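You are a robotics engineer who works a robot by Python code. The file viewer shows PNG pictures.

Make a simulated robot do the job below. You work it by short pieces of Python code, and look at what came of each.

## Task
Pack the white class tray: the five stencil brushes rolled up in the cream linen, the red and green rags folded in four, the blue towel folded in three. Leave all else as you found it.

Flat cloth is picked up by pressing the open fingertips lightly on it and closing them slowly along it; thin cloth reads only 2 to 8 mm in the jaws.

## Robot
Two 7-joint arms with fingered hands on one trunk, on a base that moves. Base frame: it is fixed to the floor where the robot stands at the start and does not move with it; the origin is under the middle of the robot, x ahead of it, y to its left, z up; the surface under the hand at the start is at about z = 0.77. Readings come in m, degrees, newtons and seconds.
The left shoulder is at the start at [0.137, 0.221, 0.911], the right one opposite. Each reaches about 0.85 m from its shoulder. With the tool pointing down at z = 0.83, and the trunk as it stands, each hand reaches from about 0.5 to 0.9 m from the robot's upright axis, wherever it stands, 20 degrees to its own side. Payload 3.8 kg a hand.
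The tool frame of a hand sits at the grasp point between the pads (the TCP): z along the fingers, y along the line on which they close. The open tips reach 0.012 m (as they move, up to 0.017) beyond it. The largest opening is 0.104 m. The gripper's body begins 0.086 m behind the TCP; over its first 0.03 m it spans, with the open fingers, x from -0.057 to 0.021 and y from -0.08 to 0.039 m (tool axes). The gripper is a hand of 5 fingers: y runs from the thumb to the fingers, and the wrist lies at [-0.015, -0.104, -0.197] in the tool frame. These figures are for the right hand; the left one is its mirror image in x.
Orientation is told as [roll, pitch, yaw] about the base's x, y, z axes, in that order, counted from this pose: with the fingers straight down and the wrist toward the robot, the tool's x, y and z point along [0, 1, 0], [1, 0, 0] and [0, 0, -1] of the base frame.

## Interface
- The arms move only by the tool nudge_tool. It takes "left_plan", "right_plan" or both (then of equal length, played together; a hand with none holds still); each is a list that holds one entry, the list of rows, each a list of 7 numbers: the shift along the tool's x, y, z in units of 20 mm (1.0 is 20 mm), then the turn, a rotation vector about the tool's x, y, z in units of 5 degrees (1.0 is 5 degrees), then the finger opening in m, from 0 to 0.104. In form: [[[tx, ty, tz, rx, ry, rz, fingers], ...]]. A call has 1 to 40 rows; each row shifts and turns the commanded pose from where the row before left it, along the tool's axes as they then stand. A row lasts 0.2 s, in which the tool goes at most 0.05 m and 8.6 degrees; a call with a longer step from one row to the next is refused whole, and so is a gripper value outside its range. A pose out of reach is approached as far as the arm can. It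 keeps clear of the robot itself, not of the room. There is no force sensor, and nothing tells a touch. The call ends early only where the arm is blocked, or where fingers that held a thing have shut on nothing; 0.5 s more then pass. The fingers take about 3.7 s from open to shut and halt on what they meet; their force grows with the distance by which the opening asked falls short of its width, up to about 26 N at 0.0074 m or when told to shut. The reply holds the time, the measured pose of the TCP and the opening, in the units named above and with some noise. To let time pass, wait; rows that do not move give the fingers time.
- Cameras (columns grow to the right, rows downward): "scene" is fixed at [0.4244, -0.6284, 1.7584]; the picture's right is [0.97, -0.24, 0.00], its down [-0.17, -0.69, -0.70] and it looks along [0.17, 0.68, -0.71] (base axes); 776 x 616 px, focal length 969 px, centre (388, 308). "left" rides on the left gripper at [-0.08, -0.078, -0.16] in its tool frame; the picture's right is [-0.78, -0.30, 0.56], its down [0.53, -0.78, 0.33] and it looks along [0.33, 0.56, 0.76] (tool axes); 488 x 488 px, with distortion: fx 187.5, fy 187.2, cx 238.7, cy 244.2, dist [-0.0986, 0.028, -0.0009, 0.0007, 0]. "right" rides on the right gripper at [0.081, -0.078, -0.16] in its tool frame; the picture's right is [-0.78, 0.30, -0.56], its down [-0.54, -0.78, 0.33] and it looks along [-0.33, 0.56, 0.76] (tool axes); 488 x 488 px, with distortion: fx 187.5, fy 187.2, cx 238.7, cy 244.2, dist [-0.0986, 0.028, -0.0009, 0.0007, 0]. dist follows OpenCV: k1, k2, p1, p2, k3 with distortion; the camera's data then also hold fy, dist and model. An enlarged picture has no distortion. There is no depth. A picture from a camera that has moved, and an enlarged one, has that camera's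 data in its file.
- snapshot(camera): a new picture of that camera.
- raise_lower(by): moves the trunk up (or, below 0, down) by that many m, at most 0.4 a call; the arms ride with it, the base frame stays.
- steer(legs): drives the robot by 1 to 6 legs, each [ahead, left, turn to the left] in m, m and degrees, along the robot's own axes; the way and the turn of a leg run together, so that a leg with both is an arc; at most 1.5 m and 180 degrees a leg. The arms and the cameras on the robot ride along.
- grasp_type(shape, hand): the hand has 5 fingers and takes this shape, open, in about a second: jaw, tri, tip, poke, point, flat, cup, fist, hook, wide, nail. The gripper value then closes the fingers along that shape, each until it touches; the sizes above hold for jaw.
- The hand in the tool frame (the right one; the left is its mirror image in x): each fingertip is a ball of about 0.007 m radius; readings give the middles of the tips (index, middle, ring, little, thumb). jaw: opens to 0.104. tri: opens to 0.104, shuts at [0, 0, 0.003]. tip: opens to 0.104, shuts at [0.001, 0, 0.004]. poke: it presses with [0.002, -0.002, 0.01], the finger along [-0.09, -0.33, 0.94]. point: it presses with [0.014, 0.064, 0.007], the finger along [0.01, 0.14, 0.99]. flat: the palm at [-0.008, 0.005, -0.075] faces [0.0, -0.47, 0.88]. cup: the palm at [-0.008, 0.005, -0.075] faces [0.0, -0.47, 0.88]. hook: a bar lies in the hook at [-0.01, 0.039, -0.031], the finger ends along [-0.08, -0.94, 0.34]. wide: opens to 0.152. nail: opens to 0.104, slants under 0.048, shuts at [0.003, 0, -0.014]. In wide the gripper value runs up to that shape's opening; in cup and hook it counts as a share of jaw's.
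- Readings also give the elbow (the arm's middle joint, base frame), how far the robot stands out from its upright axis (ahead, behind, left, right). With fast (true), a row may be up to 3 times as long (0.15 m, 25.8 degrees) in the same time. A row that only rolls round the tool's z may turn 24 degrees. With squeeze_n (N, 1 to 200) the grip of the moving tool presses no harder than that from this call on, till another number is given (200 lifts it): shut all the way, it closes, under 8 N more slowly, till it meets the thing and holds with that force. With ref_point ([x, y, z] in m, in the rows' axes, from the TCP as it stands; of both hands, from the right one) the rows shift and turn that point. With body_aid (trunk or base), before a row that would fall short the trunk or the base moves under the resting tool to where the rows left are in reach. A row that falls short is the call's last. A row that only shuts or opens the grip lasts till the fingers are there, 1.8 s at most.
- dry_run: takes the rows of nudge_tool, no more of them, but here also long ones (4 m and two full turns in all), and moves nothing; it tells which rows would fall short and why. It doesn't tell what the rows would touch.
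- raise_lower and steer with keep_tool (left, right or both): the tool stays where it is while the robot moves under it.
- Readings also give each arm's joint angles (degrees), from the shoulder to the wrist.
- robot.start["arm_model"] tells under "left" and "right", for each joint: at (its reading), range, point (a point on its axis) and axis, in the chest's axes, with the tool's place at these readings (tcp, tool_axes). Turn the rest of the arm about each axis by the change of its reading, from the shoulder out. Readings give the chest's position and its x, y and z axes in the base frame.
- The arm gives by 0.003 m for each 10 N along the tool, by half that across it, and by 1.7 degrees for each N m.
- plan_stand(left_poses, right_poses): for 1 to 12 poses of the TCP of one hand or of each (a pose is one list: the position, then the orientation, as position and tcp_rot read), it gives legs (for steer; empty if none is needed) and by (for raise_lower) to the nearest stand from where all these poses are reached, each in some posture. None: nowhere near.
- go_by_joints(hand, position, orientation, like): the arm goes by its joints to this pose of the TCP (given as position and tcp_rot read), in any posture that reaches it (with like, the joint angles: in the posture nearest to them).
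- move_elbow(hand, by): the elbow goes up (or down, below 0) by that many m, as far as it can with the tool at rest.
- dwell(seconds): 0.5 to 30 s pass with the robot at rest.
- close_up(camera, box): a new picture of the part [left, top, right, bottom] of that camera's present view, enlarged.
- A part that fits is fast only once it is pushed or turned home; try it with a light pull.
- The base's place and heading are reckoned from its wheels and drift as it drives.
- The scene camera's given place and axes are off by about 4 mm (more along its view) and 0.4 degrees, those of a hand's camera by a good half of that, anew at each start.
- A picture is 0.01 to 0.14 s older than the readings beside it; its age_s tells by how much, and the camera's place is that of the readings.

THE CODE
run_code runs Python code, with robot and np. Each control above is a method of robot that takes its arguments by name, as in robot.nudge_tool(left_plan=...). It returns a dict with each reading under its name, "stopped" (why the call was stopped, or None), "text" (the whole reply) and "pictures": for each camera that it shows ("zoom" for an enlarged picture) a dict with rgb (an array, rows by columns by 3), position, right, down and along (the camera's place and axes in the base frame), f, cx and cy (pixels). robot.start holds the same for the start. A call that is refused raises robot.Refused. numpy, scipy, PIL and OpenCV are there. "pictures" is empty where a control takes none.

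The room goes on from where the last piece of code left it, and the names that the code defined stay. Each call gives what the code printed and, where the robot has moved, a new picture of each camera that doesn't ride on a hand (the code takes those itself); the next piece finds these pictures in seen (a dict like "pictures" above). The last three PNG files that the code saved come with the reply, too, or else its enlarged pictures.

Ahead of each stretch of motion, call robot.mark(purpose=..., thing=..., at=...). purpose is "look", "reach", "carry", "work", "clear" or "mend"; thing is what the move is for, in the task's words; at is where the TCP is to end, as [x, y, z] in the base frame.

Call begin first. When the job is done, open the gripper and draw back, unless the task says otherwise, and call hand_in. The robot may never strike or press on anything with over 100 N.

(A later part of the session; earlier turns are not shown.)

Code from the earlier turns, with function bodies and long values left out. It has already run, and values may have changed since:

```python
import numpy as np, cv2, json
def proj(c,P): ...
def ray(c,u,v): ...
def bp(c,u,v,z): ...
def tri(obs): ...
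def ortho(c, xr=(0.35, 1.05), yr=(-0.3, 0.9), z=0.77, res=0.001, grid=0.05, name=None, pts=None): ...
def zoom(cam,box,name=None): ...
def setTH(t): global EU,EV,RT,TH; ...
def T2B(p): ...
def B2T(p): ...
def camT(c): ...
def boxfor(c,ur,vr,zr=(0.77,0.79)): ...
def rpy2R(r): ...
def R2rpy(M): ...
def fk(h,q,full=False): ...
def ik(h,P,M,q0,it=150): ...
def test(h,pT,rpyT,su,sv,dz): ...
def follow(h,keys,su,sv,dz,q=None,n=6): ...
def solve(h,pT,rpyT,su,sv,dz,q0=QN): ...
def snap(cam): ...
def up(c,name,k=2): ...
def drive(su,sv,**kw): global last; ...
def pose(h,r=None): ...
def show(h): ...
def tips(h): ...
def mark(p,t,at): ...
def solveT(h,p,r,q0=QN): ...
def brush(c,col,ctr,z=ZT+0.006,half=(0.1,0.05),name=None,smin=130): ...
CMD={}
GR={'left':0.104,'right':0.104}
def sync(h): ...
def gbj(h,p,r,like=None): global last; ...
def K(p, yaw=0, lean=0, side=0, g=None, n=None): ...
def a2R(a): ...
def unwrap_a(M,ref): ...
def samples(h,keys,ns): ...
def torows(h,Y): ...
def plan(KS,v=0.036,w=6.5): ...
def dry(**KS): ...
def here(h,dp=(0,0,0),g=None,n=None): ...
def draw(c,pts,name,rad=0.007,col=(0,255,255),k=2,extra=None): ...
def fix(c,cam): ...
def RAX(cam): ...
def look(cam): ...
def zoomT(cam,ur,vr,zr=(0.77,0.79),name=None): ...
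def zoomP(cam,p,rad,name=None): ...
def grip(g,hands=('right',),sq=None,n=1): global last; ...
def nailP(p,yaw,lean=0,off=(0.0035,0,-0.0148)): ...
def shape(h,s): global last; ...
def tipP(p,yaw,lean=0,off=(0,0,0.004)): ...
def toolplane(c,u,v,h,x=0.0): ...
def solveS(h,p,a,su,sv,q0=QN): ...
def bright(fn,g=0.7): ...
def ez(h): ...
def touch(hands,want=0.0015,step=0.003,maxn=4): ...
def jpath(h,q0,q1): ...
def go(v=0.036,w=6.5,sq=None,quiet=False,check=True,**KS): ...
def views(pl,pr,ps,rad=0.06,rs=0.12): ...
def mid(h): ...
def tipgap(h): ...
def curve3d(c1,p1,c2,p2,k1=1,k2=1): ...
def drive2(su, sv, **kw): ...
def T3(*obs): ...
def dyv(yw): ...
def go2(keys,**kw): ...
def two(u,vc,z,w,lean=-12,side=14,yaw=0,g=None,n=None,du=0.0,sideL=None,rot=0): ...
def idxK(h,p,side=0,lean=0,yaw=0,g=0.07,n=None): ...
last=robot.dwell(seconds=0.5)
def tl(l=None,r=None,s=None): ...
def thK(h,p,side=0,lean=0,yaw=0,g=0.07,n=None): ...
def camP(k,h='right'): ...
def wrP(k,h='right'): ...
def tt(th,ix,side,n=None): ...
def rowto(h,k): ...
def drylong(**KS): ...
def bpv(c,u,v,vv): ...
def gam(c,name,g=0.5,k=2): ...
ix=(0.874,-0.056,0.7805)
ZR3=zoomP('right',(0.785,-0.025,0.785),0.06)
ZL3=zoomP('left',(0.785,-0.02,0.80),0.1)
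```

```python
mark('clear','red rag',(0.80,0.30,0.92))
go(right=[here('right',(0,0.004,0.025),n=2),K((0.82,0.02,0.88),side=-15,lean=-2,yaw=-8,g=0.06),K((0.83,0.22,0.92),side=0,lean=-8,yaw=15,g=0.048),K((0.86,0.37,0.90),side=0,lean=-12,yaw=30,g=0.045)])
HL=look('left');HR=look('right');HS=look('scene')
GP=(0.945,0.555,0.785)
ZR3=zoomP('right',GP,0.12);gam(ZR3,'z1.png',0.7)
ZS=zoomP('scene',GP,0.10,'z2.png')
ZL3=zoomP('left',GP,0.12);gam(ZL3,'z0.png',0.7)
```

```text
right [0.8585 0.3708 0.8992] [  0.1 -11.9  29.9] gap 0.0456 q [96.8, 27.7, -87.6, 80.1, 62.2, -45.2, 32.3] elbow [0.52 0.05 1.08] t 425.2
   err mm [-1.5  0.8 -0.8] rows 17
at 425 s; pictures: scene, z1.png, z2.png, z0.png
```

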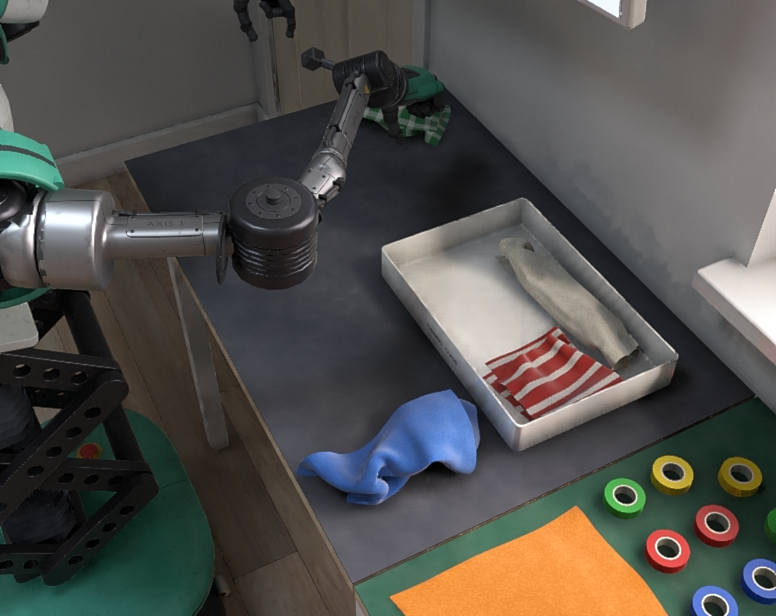

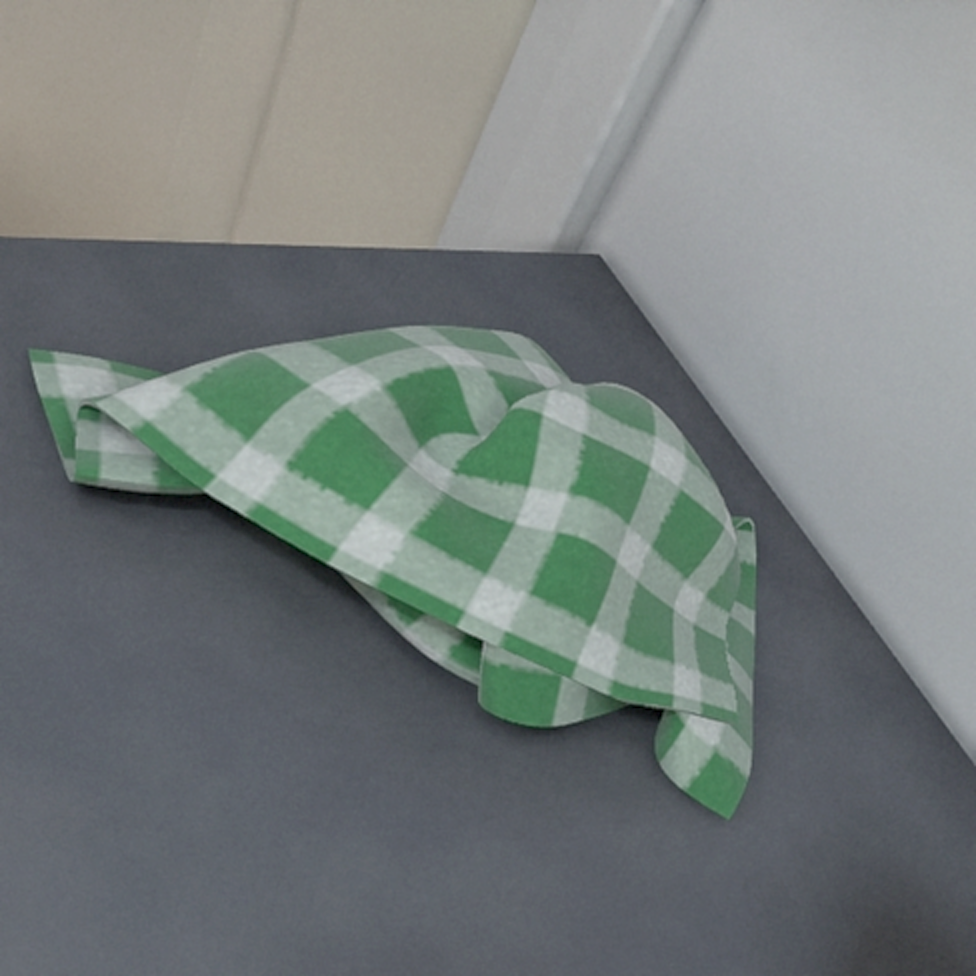

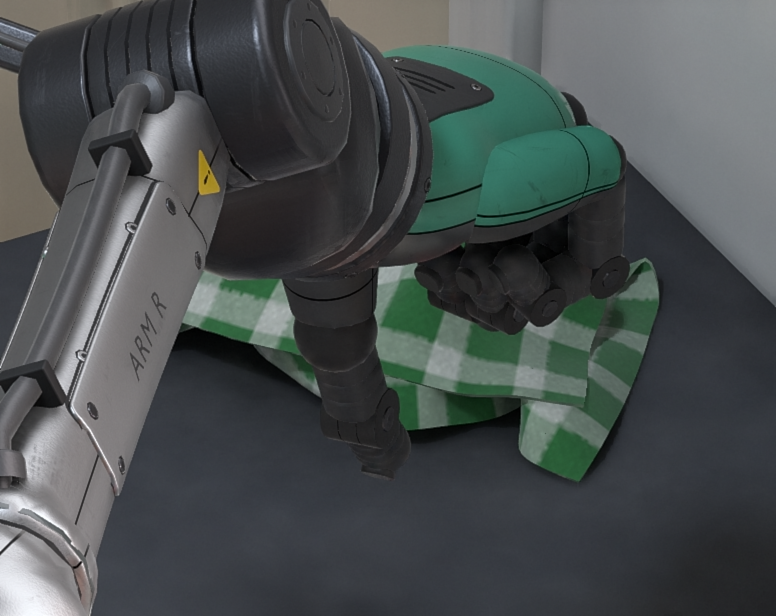

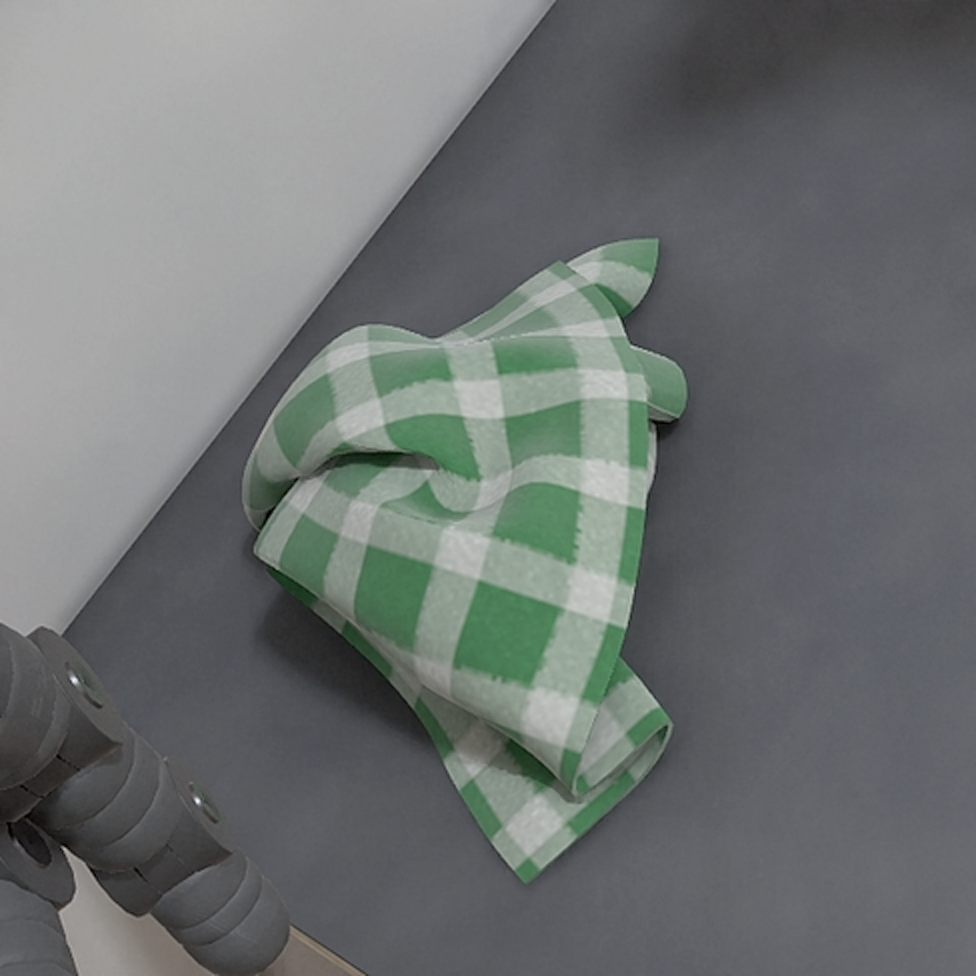

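```python
import inspect
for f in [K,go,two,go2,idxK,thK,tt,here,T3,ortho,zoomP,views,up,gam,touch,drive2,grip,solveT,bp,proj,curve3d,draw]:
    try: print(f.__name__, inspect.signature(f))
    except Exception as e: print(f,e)
for nm,l,r in [('top corner',(557,262),(737,722)),('loop1',(578,797),(92,403)),('loop2',(672,725),(76,482)),('adj corner',(526,883),(28,349)),('tab corner',(657,238),(729,819))]:
    print(nm, T3((ZL3,l[0],l[1],2),(ZR3,r[0],r[1],2)))
gam(ZL3,'a.png',0.8,2); gam(ZR3,'b.png',0.8,2); up(ZS,'c.png')
show()
```

```text
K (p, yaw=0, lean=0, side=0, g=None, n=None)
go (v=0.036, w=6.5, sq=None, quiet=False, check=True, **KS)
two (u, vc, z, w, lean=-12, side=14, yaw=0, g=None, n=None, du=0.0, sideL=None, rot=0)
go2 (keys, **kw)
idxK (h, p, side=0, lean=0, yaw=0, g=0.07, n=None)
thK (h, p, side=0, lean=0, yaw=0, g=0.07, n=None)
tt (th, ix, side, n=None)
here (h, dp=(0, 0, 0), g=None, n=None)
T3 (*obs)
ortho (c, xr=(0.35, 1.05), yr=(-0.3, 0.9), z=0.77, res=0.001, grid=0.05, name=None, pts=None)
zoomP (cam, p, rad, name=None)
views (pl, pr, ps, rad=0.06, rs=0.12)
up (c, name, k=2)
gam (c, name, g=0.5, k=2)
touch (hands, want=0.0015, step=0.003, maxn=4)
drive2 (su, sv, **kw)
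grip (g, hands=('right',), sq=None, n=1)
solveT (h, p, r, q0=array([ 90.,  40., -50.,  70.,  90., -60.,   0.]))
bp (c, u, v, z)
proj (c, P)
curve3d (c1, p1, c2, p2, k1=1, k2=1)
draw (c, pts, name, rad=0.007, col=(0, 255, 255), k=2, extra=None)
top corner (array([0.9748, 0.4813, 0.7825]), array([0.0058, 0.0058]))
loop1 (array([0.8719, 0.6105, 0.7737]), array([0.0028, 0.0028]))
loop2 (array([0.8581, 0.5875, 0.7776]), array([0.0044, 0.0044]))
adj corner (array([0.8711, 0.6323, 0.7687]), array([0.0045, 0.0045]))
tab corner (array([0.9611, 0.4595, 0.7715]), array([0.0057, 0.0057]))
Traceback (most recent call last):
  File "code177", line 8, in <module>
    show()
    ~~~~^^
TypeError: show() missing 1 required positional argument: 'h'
at 425 s; pictures: a.png, b.png, c.png
```

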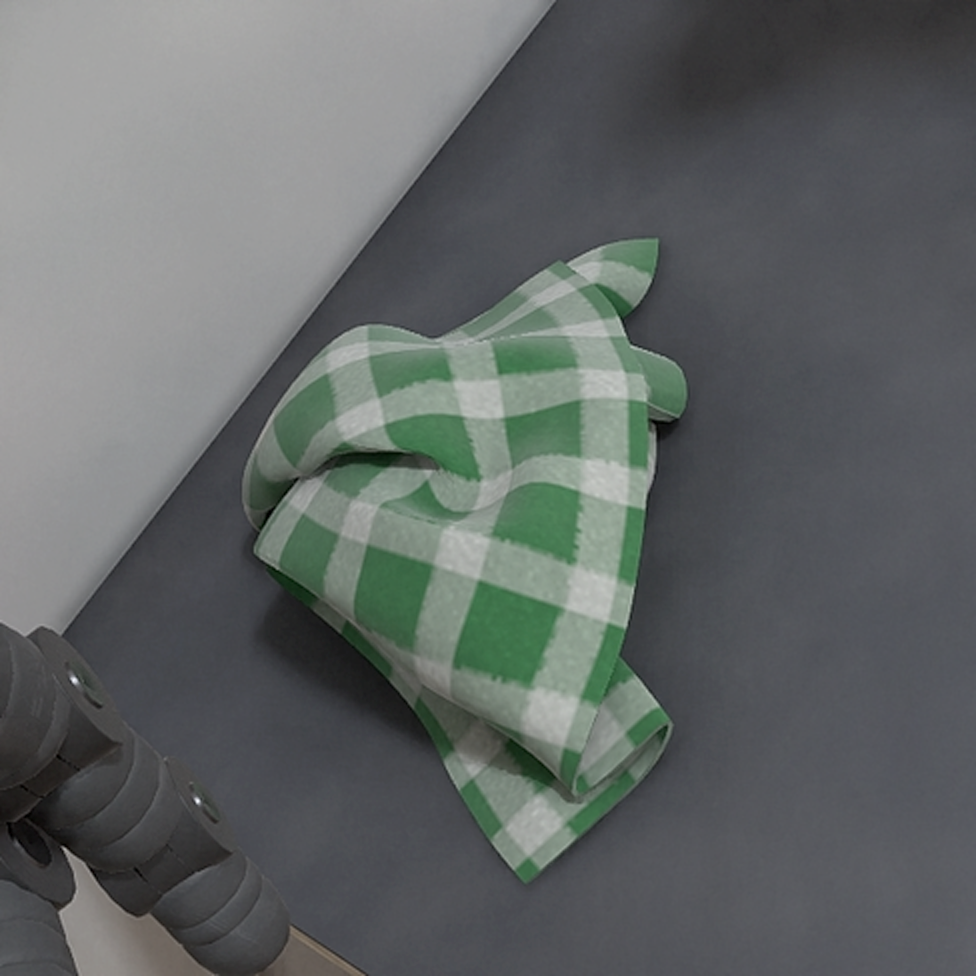

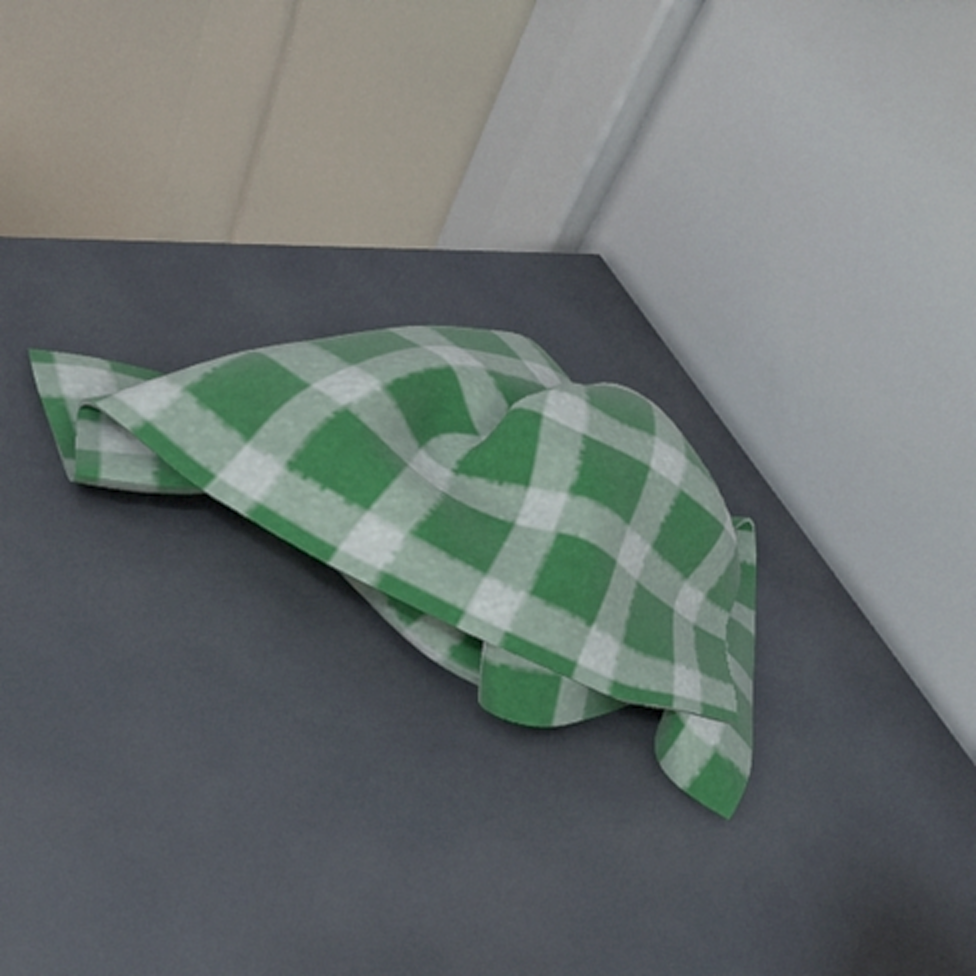

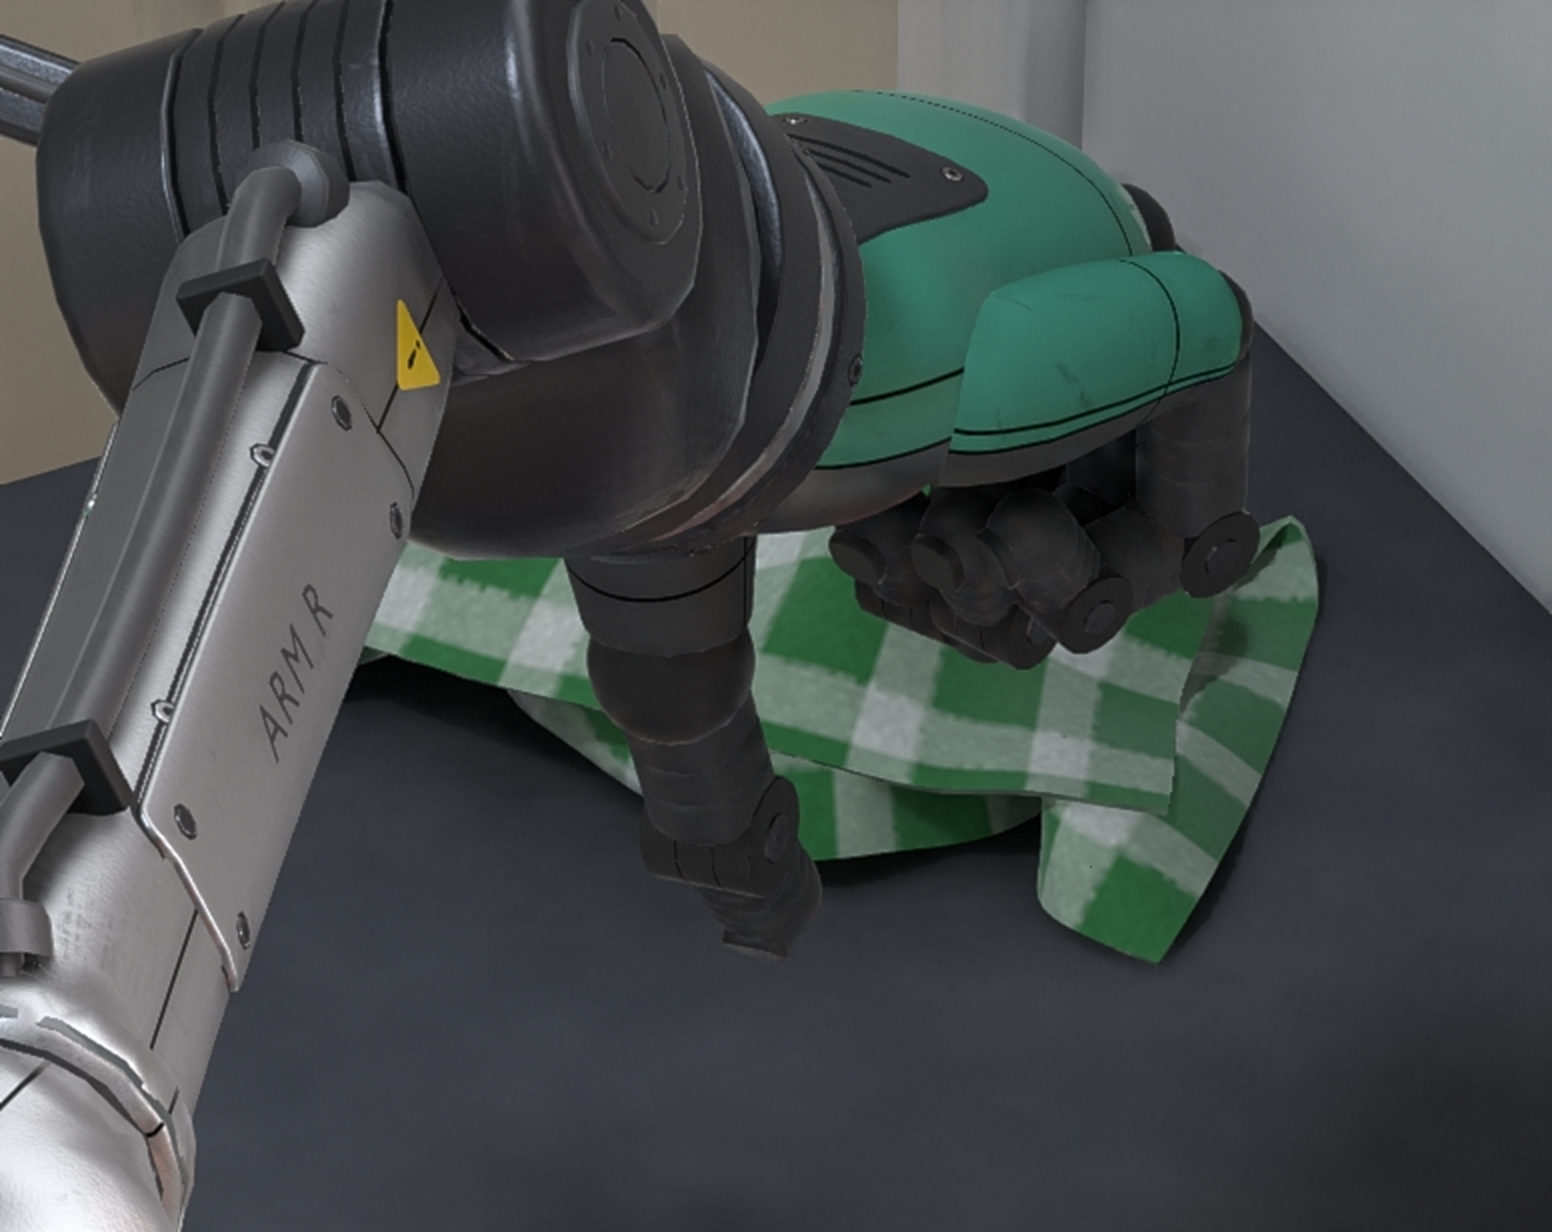

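```python
S=look('scene'); up(S,'c.png')
L=look('left'); R=look('right'); up(L,'a.png'); up(R,'b.png')
for h in ['left','right']:
    show(h); print(tips(h))
print(CMD, GR)
```

```text
left [0.7702 0.7007 0.9187] [ -5.   -8.1 -29.8] gap 0.0473 q [48.4, 59.0, -19.0, 93.8, 81.4, -69.3, -14.2] elbow [0.37 0.84 0.99] t 425.2
[[0.7977595  0.68444934 0.91892567]
 [0.76810679 0.71745346 0.96523782]
 [0.77284845 0.7332186  0.97018422]
 [0.77721108 0.74483667 0.97571213]
 [0.7423475  0.71596406 0.91048336]]
right [0.8585 0.3708 0.8992] [  0.1 -11.9  29.9] gap 0.0456 q [96.8, 27.7, -87.6, 80.1, 62.2, -45.2, 32.3] elbow [0.52 0.05 1.08] t 425.2
[[0.88425972 0.38672608 0.9010824 ]
 [0.85134479 0.35678101 0.94433515]
 [0.8553619  0.34050813 0.95120293]
 [0.85872641 0.32858729 0.95872181]
 [0.83287254 0.35608061 0.89010909]]
{'left': (array([0.77, 0.7 , 0.92]), array([[ 0.50860201,  0.8575973 ,  0.07649093],
       [ 0.85666505, -0.49513403, -0.14480084],
       [-0.08630755,  0.1391731 , -0.9864998 ]])), 'right': (array([0.86, 0.37, 0.9 ]), array([[-0.5       ,  0.84710067,  0.18005681],
       [ 0.8660254 ,  0.4890738 ,  0.10395585],
       [ 0.        ,  0.20791169, -0.9781476 ]]))} {'left': np.float64(0.048), 'right': np.float64(0.045)}
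at 425 s; pictures: c.png, a.png, b.png
```

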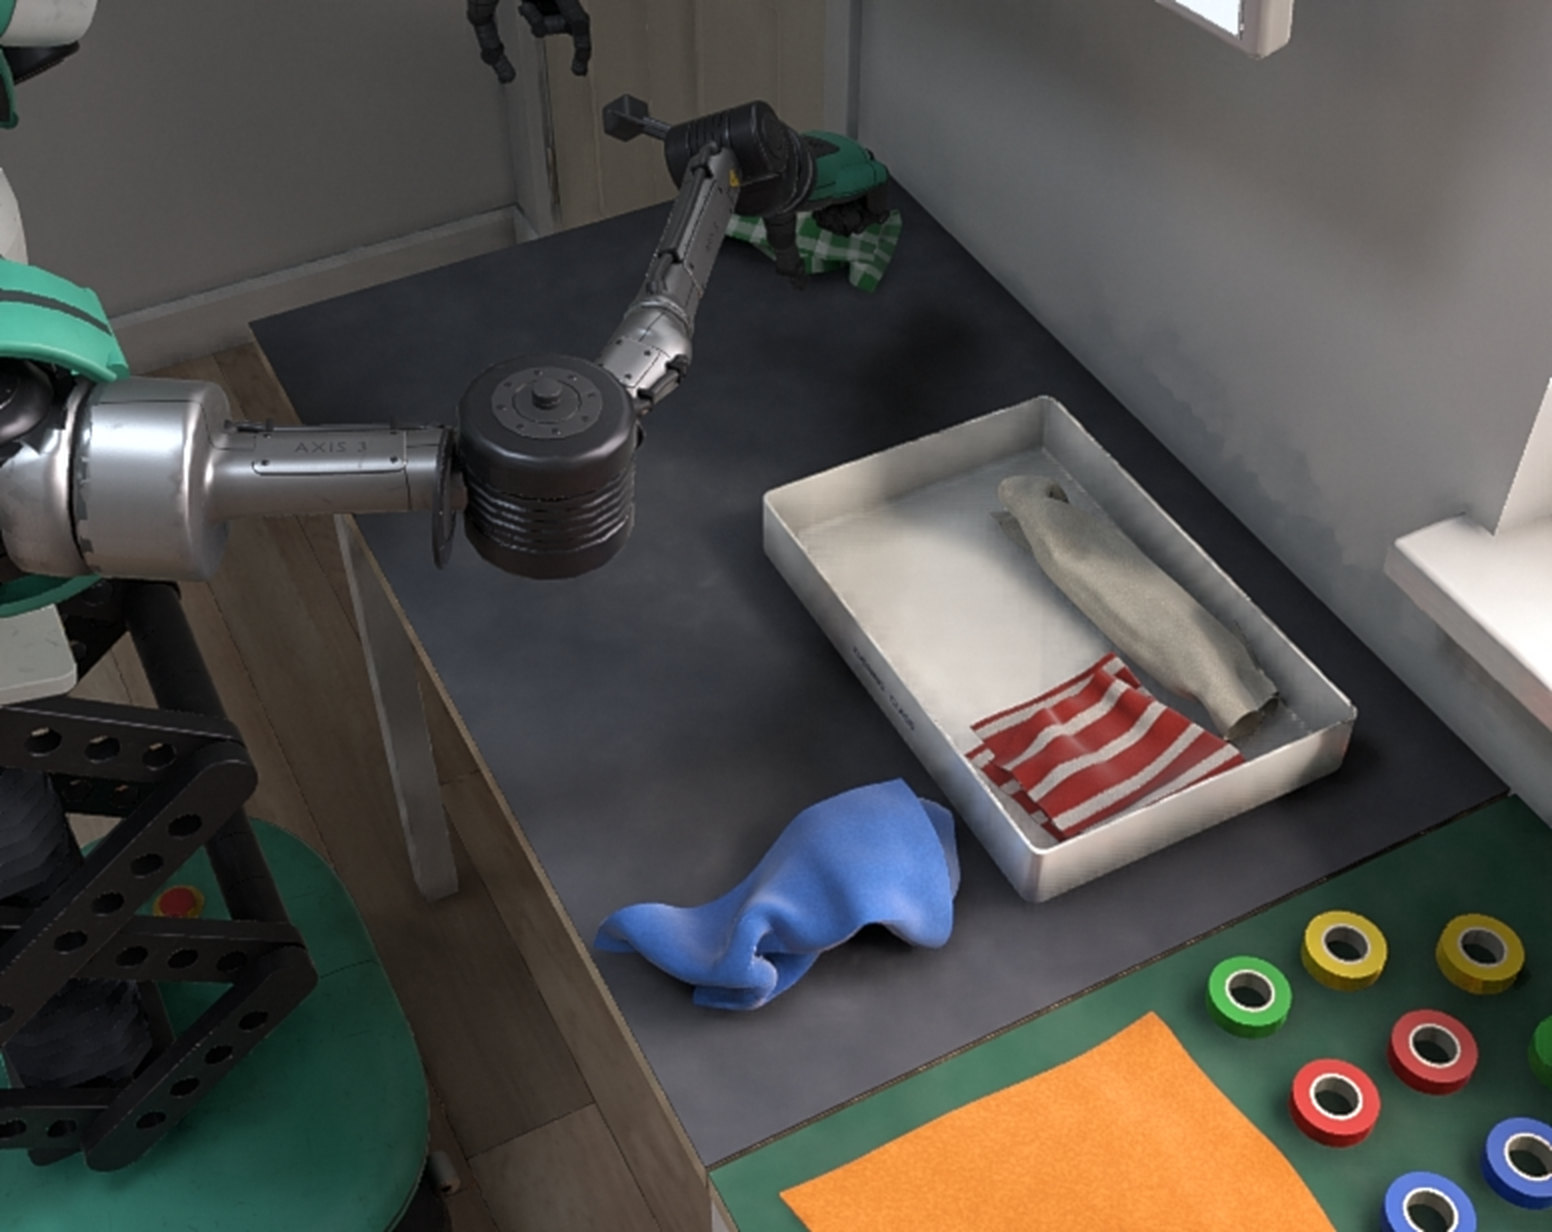

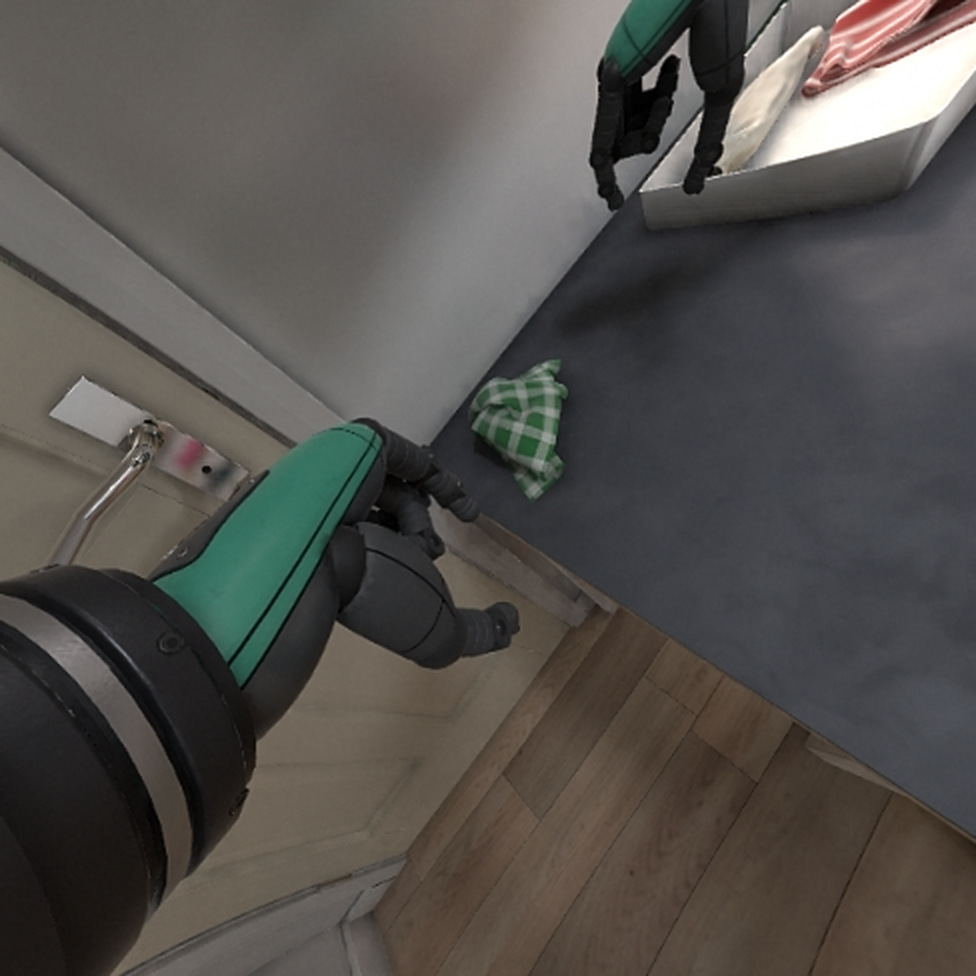

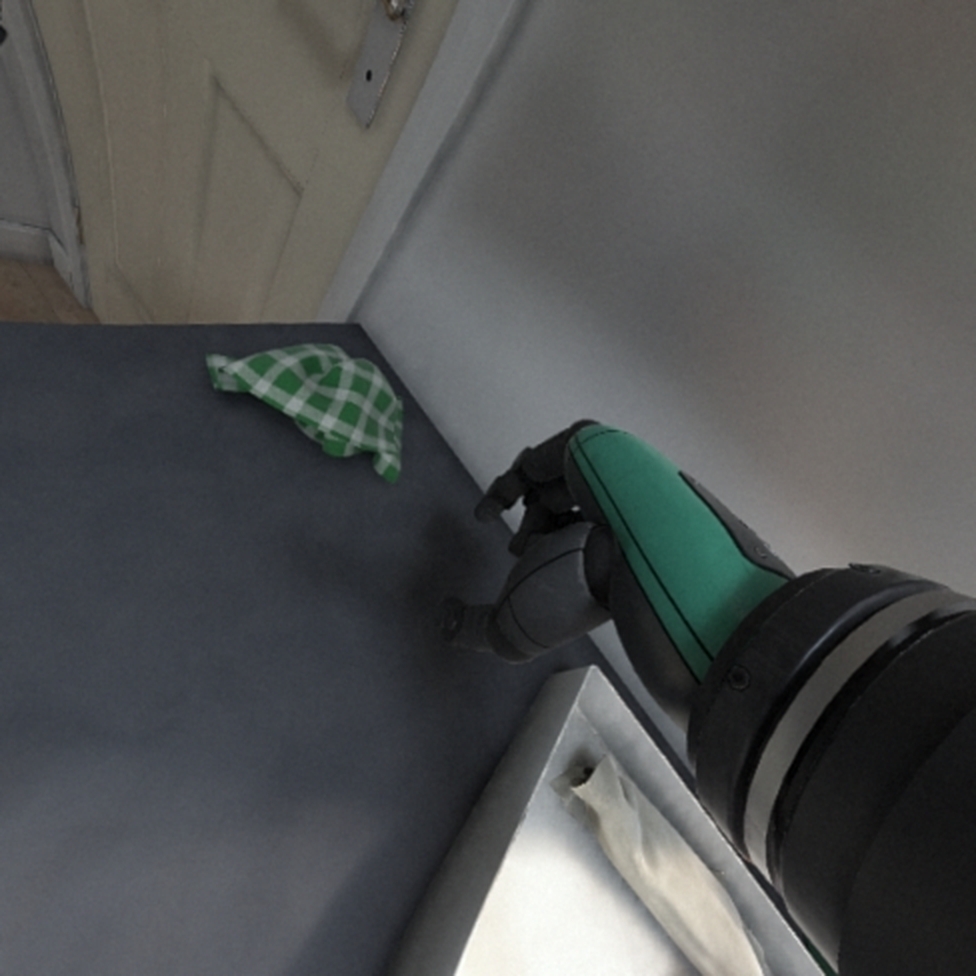

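```python
print(ZL3.keys())
pairs=[('x1',(548,715),(150,398)),('x2',(595,595),(252,472)),('x3',(603,478),(365,545)),('x4',(603,392),(495,603)),('x5',(598,325),(595,665)),('x6',(565,280),(693,690)),
('A',(557,262),(737,722)),('e3',(648,483),(335,568)),('e4',(648,385),(470,635)),('e2',(630,612),(215,500)),('B',(526,883),(28,349)),('D',(657,238),(729,819)),('Bx',(535,830),(85,380)),('under',(683,417),(480,703))]
for nm,l,r in pairs:
    p,res=T3((ZL3,l[0],l[1],2),(ZR3,r[0],r[1],2))
    print(nm,p,res,'  R-ray at that z',np.round(bp(ZR3,r[0]/2,r[1]/2,p[2]),4),' L-ray',np.round(bp(ZL3,l[0]/2,l[1]/2,p[2]),4))
print('R+S')
for nm,s,r in [('A',(1168,812),(737,722)),('D',(1158,964),(729,819)),('x5',(1065,770),(595,665)),('x4',(885,725),(495,603)),('x2',(540,655),(252,472))]:
    print(nm,T3((ZS,s[0],s[1],2),(ZR3,r[0],r[1],2)))
ZA=zoomP('right',np.array([0.96,0.49,0.78]),0.05); gam(ZA,'a.png',0.7,2)
ZB=zoomP('left',np.array([0.875,0.615,0.775]),0.05); gam(ZB,'b.png',0.7,2)
ZA2=zoomP('left',np.array([0.96,0.49,0.78]),0.06); gam(ZA2,'c.png',0.7,2)
```

```text
dict_keys(['position', 'right', 'down', 'along', 'f', 'cx', 'cy', 'age_s', 'rgb'])
x1 [0.8787 0.6006 0.7877] [0.0049 0.0049]   R-ray at that z [0.8731 0.5973 0.7877]  L-ray [0.8851 0.6004 0.7877]
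x2 [0.8844 0.5726 0.794 ] [0.0041 0.0041]   R-ray at that z [0.8795 0.57   0.794 ]  L-ray [0.8898 0.5721 0.794 ]
x3 [0.897  0.5473 0.7985] [0.0062 0.0062]   R-ray at that z [0.8896 0.5438 0.7985]  L-ray [0.9054 0.5462 0.7985]
x4 [0.9166 0.5252 0.7977] [0.0048 0.0048]   R-ray at that z [0.9106 0.5228 0.7977]  L-ray [0.9233 0.524  0.7977]
x5 [0.9355 0.5049 0.7933] [0.0056 0.0056]   R-ray at that z [0.9283 0.5023 0.7933]  L-ray [0.9437 0.5031 0.7933]
x6 [0.9606 0.4913 0.7897] [0.0051 0.0051]   R-ray at that z [0.9537 0.4892 0.7897]  L-ray [0.9683 0.4894 0.7897]
A [0.9748 0.4813 0.7825] [0.0058 0.0058]   R-ray at that z [0.9669 0.4791 0.7825]  L-ray [0.9837 0.479  0.7825]
e3 [0.8879 0.5439 0.7963] [0.0056 0.0056]   R-ray at that z [0.8813 0.5408 0.7963]  L-ray [0.8952 0.5429 0.7963]
e4 [0.9069 0.5196 0.7962] [0.0052 0.0052]   R-ray at that z [0.9006 0.517  0.7962]  L-ray [0.9141 0.5182 0.7962]
e2 [0.8771 0.571  0.7883] [0.0049 0.0049]   R-ray at that z [0.8715 0.5681 0.7883]  L-ray [0.8833 0.5706 0.7883]
B [0.8711 0.6323 0.7687] [0.0045 0.0045]   R-ray at that z [0.8662 0.6293 0.7687]  L-ray [0.8766 0.6326 0.7687]
D [0.9611 0.4595 0.7715] [0.0057 0.0057]   R-ray at that z [0.9536 0.4577 0.7715]  L-ray [0.9693 0.4574 0.7715]
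Bx [0.8771 0.621  0.7703] [0.0042 0.0042]   R-ray at that z [0.8725 0.6182 0.7703]  L-ray [0.8823 0.621  0.7703]
under [0.9126 0.512  0.7746] [0.0045 0.0045]   R-ray at that z [0.9072 0.51   0.7746]  L-ray [0.9187 0.5109 0.7746]
R+S
A (array([0.9738, 0.4814, 0.7804]), array([0.0036, 0.0036]))
D (array([0.9596, 0.4592, 0.7701]), array([0.0036, 0.0036]))
x5 (array([0.9751, 0.5255, 0.7541]), array([0.0107, 0.0107]))
x4 (array([0.9561, 0.5515, 0.7545]), array([0.0093, 0.0093]))
x2 (array([0.9207, 0.6092, 0.7461]), array([0.0088, 0.0088]))
at 425 s; pictures: a.png, b.png, c.png
```

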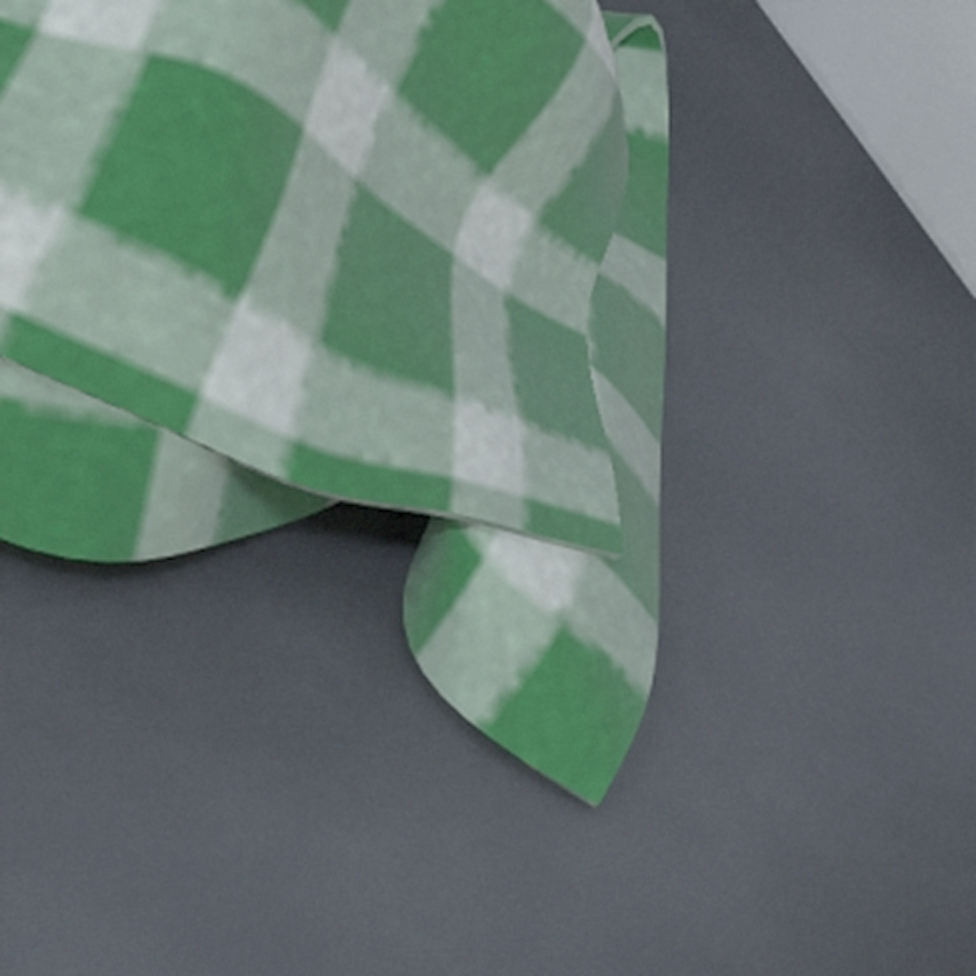

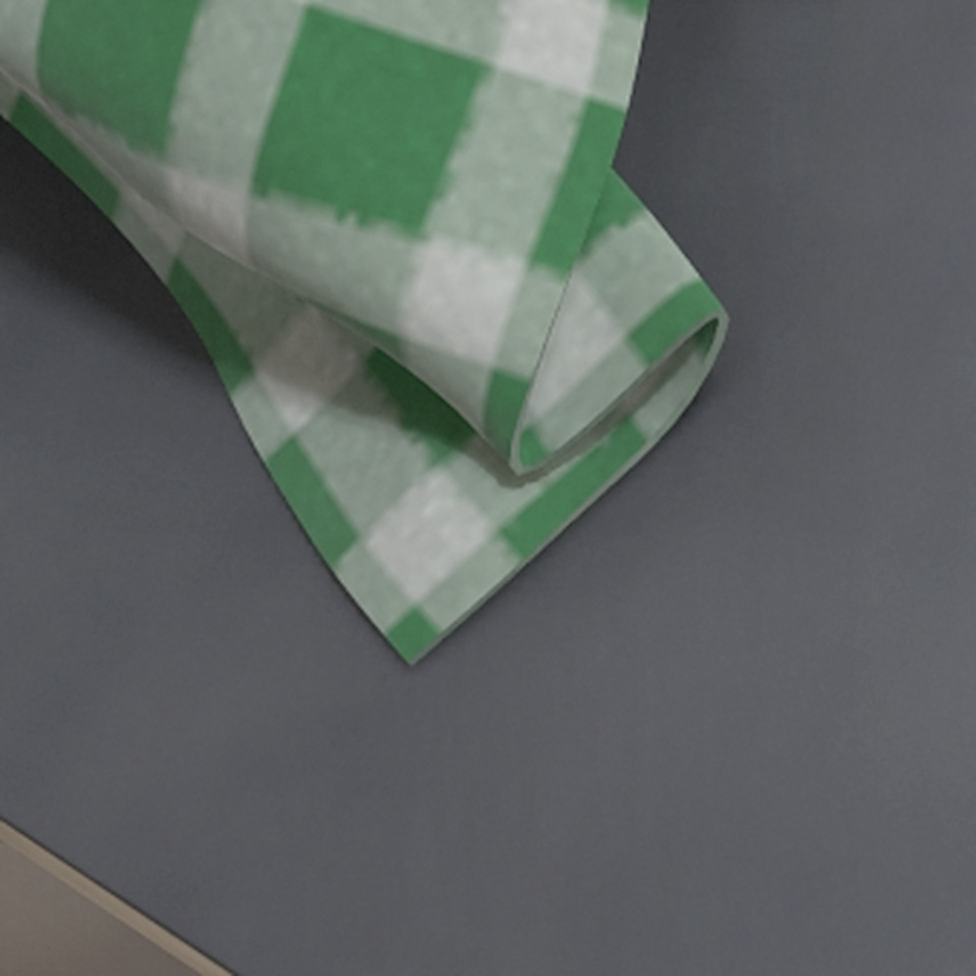

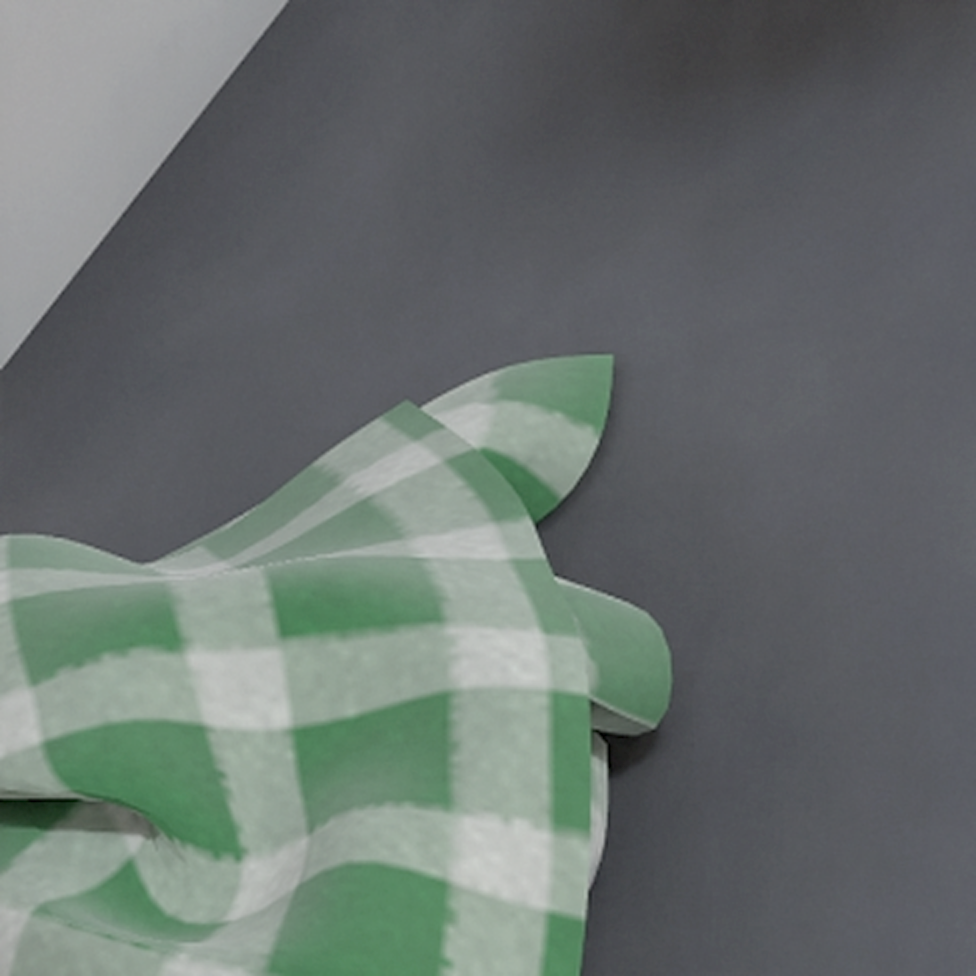

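```python
for side,lean,yaw in [(0,-35,35),(-10,-35,35),(10,-35,35),(0,-28,30),(-10,-35,45)]:
    k=thK('right',np.array([0.947,0.490,0.778]),side,lean,yaw,0.04)
    print(side,lean,yaw,k, 'wrist',np.round(wrP(k,'right'),3), np.linalg.norm(wrP(k,'right')-np.array([0.245,0.155,1.096])).round(3))
    try: print(drylong(right=[k]))
    except Exception as e: print(e)
for nm,l,r in [('x5b',(470,350),(633,548)),('x4b',(478,392),(538,505)),('x4c',(355,425),(565,405))]:
    print(nm,T3((ZL3,l[0],l[1],2),(ZR3,r[0],r[1],2)))
```

```text
0 -35 35 {'p': array([0.96404324, 0.5019338 , 0.79623081]), 'a': array([  0., -35.,  35.]), 'g': 0.04, 'n': None} wrist [0.81  0.376 0.898] 0.638
right hand would fall short: row 1 (row 1: the arm is stretched; short by 0.029 m and 3.0 degrees; the last pose is in reach with the trunk moved by -0.1 m; with body_aid the robot looks for a place from which the rows are in reach)
None
-10 -35 35 {'p': array([0.96376585, 0.50237553, 0.79619347]), 'a': array([-10., -35.,  35.]), 'g': 0.04, 'n': None} wrist [0.79  0.405 0.898] 0.632
right hand would fall short: row 1 (row 1: the arm is stretched; short by 0.009 m and 1.0 degrees; the last pose is in reach with the trunk moved by -0.1 m; with body_aid the robot looks for a place from which the rows are in reach)
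None
10 -35 35 {'p': array([0.96436345, 0.50152207, 0.79619347]), 'a': array([ 10., -35.,  35.]), 'g': 0.04, 'n': None} wrist [0.833 0.35  0.893] 0.651
right hand would fall short: row 1 (row 1: the arm is stretched; short by 0.032 m and 4.0 degrees; the last pose is in reach with the trunk moved by -0.15 m; with body_aid the robot looks for a place from which the rows are in reach)
None
0 -28 30 {'p': array([0.96680829, 0.50143632, 0.79355931]), 'a': array([  0., -28.,  30.]), 'g': 0.04, 'n': None} wrist [0.815 0.396 0.919] 0.644
right hand would fall short: row 1 (row 1: the arm is stretched; short by 0.025 m and 2.0 degrees; the last pose is in reach with the trunk moved by -0.1 m; with body_aid the robot looks for a place from which the rows are in reach)
None
-10 -35 45 {'p': array([0.96136215, 0.50509888, 0.79619347]), 'a': array([-10., -35.,  45.]), 'g': 0.04, 'n': None} wrist [0.808 0.379 0.898] 0.637
right hand would fall short: row 1 (row 1: the arm is stretched; short by 0.02 m and 3.0 degrees; the last pose is in reach with the trunk moved by -0.1 m; with body_aid the robot looks for a place from which the rows are in reach)
None
x5b (array([0.9571, 0.5276, 0.805 ]), array([0.0041, 0.0041]))
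x4b (array([0.9357, 0.5422, 0.8108]), array([0.0058, 0.0058]))
x4c (array([0.9554, 0.5645, 0.8189]), array([0.0055, 0.0055]))
at 425 s; pictures: scene
```

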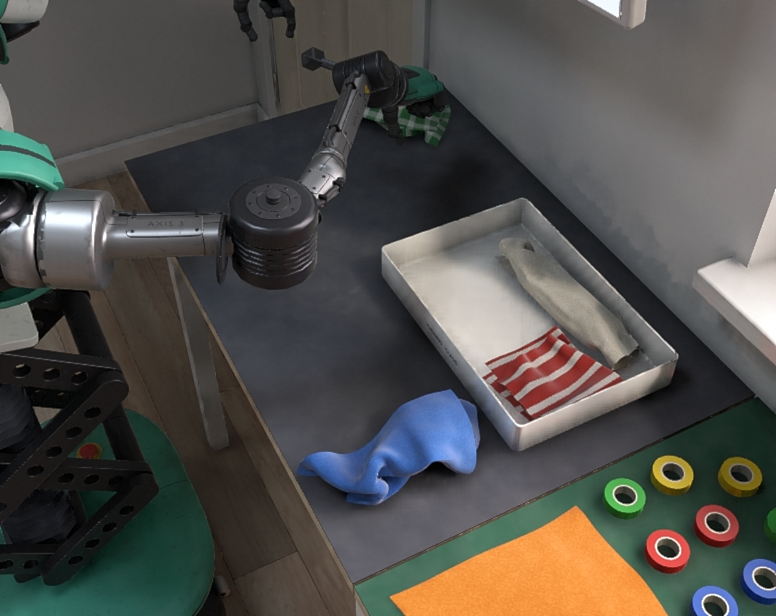

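```python
print(last['text'] if isinstance(last,dict) and 'text' in last else last)
print('leg foot',bp(S,440/2,895/2,0.0), 'base rim', bp(S,425/2,1100/2,0.25), bp(S,350/2,890/2,0.25))
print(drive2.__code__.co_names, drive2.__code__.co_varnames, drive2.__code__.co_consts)
```

```text
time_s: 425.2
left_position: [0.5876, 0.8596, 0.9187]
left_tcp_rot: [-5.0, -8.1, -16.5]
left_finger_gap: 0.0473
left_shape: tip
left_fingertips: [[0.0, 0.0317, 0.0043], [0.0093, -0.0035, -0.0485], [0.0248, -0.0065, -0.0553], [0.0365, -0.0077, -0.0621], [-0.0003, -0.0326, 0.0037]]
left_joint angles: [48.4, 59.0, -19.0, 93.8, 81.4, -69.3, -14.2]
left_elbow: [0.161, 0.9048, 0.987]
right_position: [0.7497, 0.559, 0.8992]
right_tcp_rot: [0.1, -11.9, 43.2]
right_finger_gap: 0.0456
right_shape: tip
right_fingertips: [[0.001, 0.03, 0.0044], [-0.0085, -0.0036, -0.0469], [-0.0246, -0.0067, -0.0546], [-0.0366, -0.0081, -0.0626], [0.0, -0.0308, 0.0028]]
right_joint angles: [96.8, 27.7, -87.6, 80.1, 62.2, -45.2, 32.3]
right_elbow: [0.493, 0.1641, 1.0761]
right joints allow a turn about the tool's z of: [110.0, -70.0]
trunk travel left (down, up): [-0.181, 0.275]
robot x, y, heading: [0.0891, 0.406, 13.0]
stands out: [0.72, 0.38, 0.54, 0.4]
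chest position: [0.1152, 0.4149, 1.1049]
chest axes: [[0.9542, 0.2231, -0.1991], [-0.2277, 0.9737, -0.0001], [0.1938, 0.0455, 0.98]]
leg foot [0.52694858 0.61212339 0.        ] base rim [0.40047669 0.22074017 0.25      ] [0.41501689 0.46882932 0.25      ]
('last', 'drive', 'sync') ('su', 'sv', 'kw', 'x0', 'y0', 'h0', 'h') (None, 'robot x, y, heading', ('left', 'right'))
at 425 s; pictures: none, as the robot has not moved
```

```python
mark('reach','green rag',[0.86,0.45,0.90])
r=drive2(0.18,0.455)
print(last['stopped'], last['robot x, y, heading'])
for h in ['left','right']: show(h)
ZR4=zoomP('right',np.array([0.95,0.51,0.785]),0.07); gam(ZR4,'a.png',0.7,2)
ZL4=zoomP('left',np.array([0.93,0.55,0.785]),0.13); gam(ZL4,'b.png',0.7,2)
k=thK('right',np.array([0.947,0.490,0.778]),-8,-35,38,0.04); drylong(right=[k])
```

```text
drive None [0.179 0.457 0.   ] 13.3
None [0.0688, 0.4857, 13.3]
left [0.7686 0.782  0.9186] [ -5.   -8.1 -29.8] gap 0.0473 q [48.4, 59.0, -19.0, 93.7, 81.4, -69.3, -14.2] elbow [0.36 0.92 0.99] t 426.9
right [0.8574 0.4519 0.8988] [ -0.1 -12.1  30.3] gap 0.0456 q [96.7, 27.8, -87.6, 80.1, 62.2, -45.0, 31.8] elbow [0.52 0.13 1.08] t 426.9
every row is in reach
at 427 s; pictures: scene, a.png, b.png
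```

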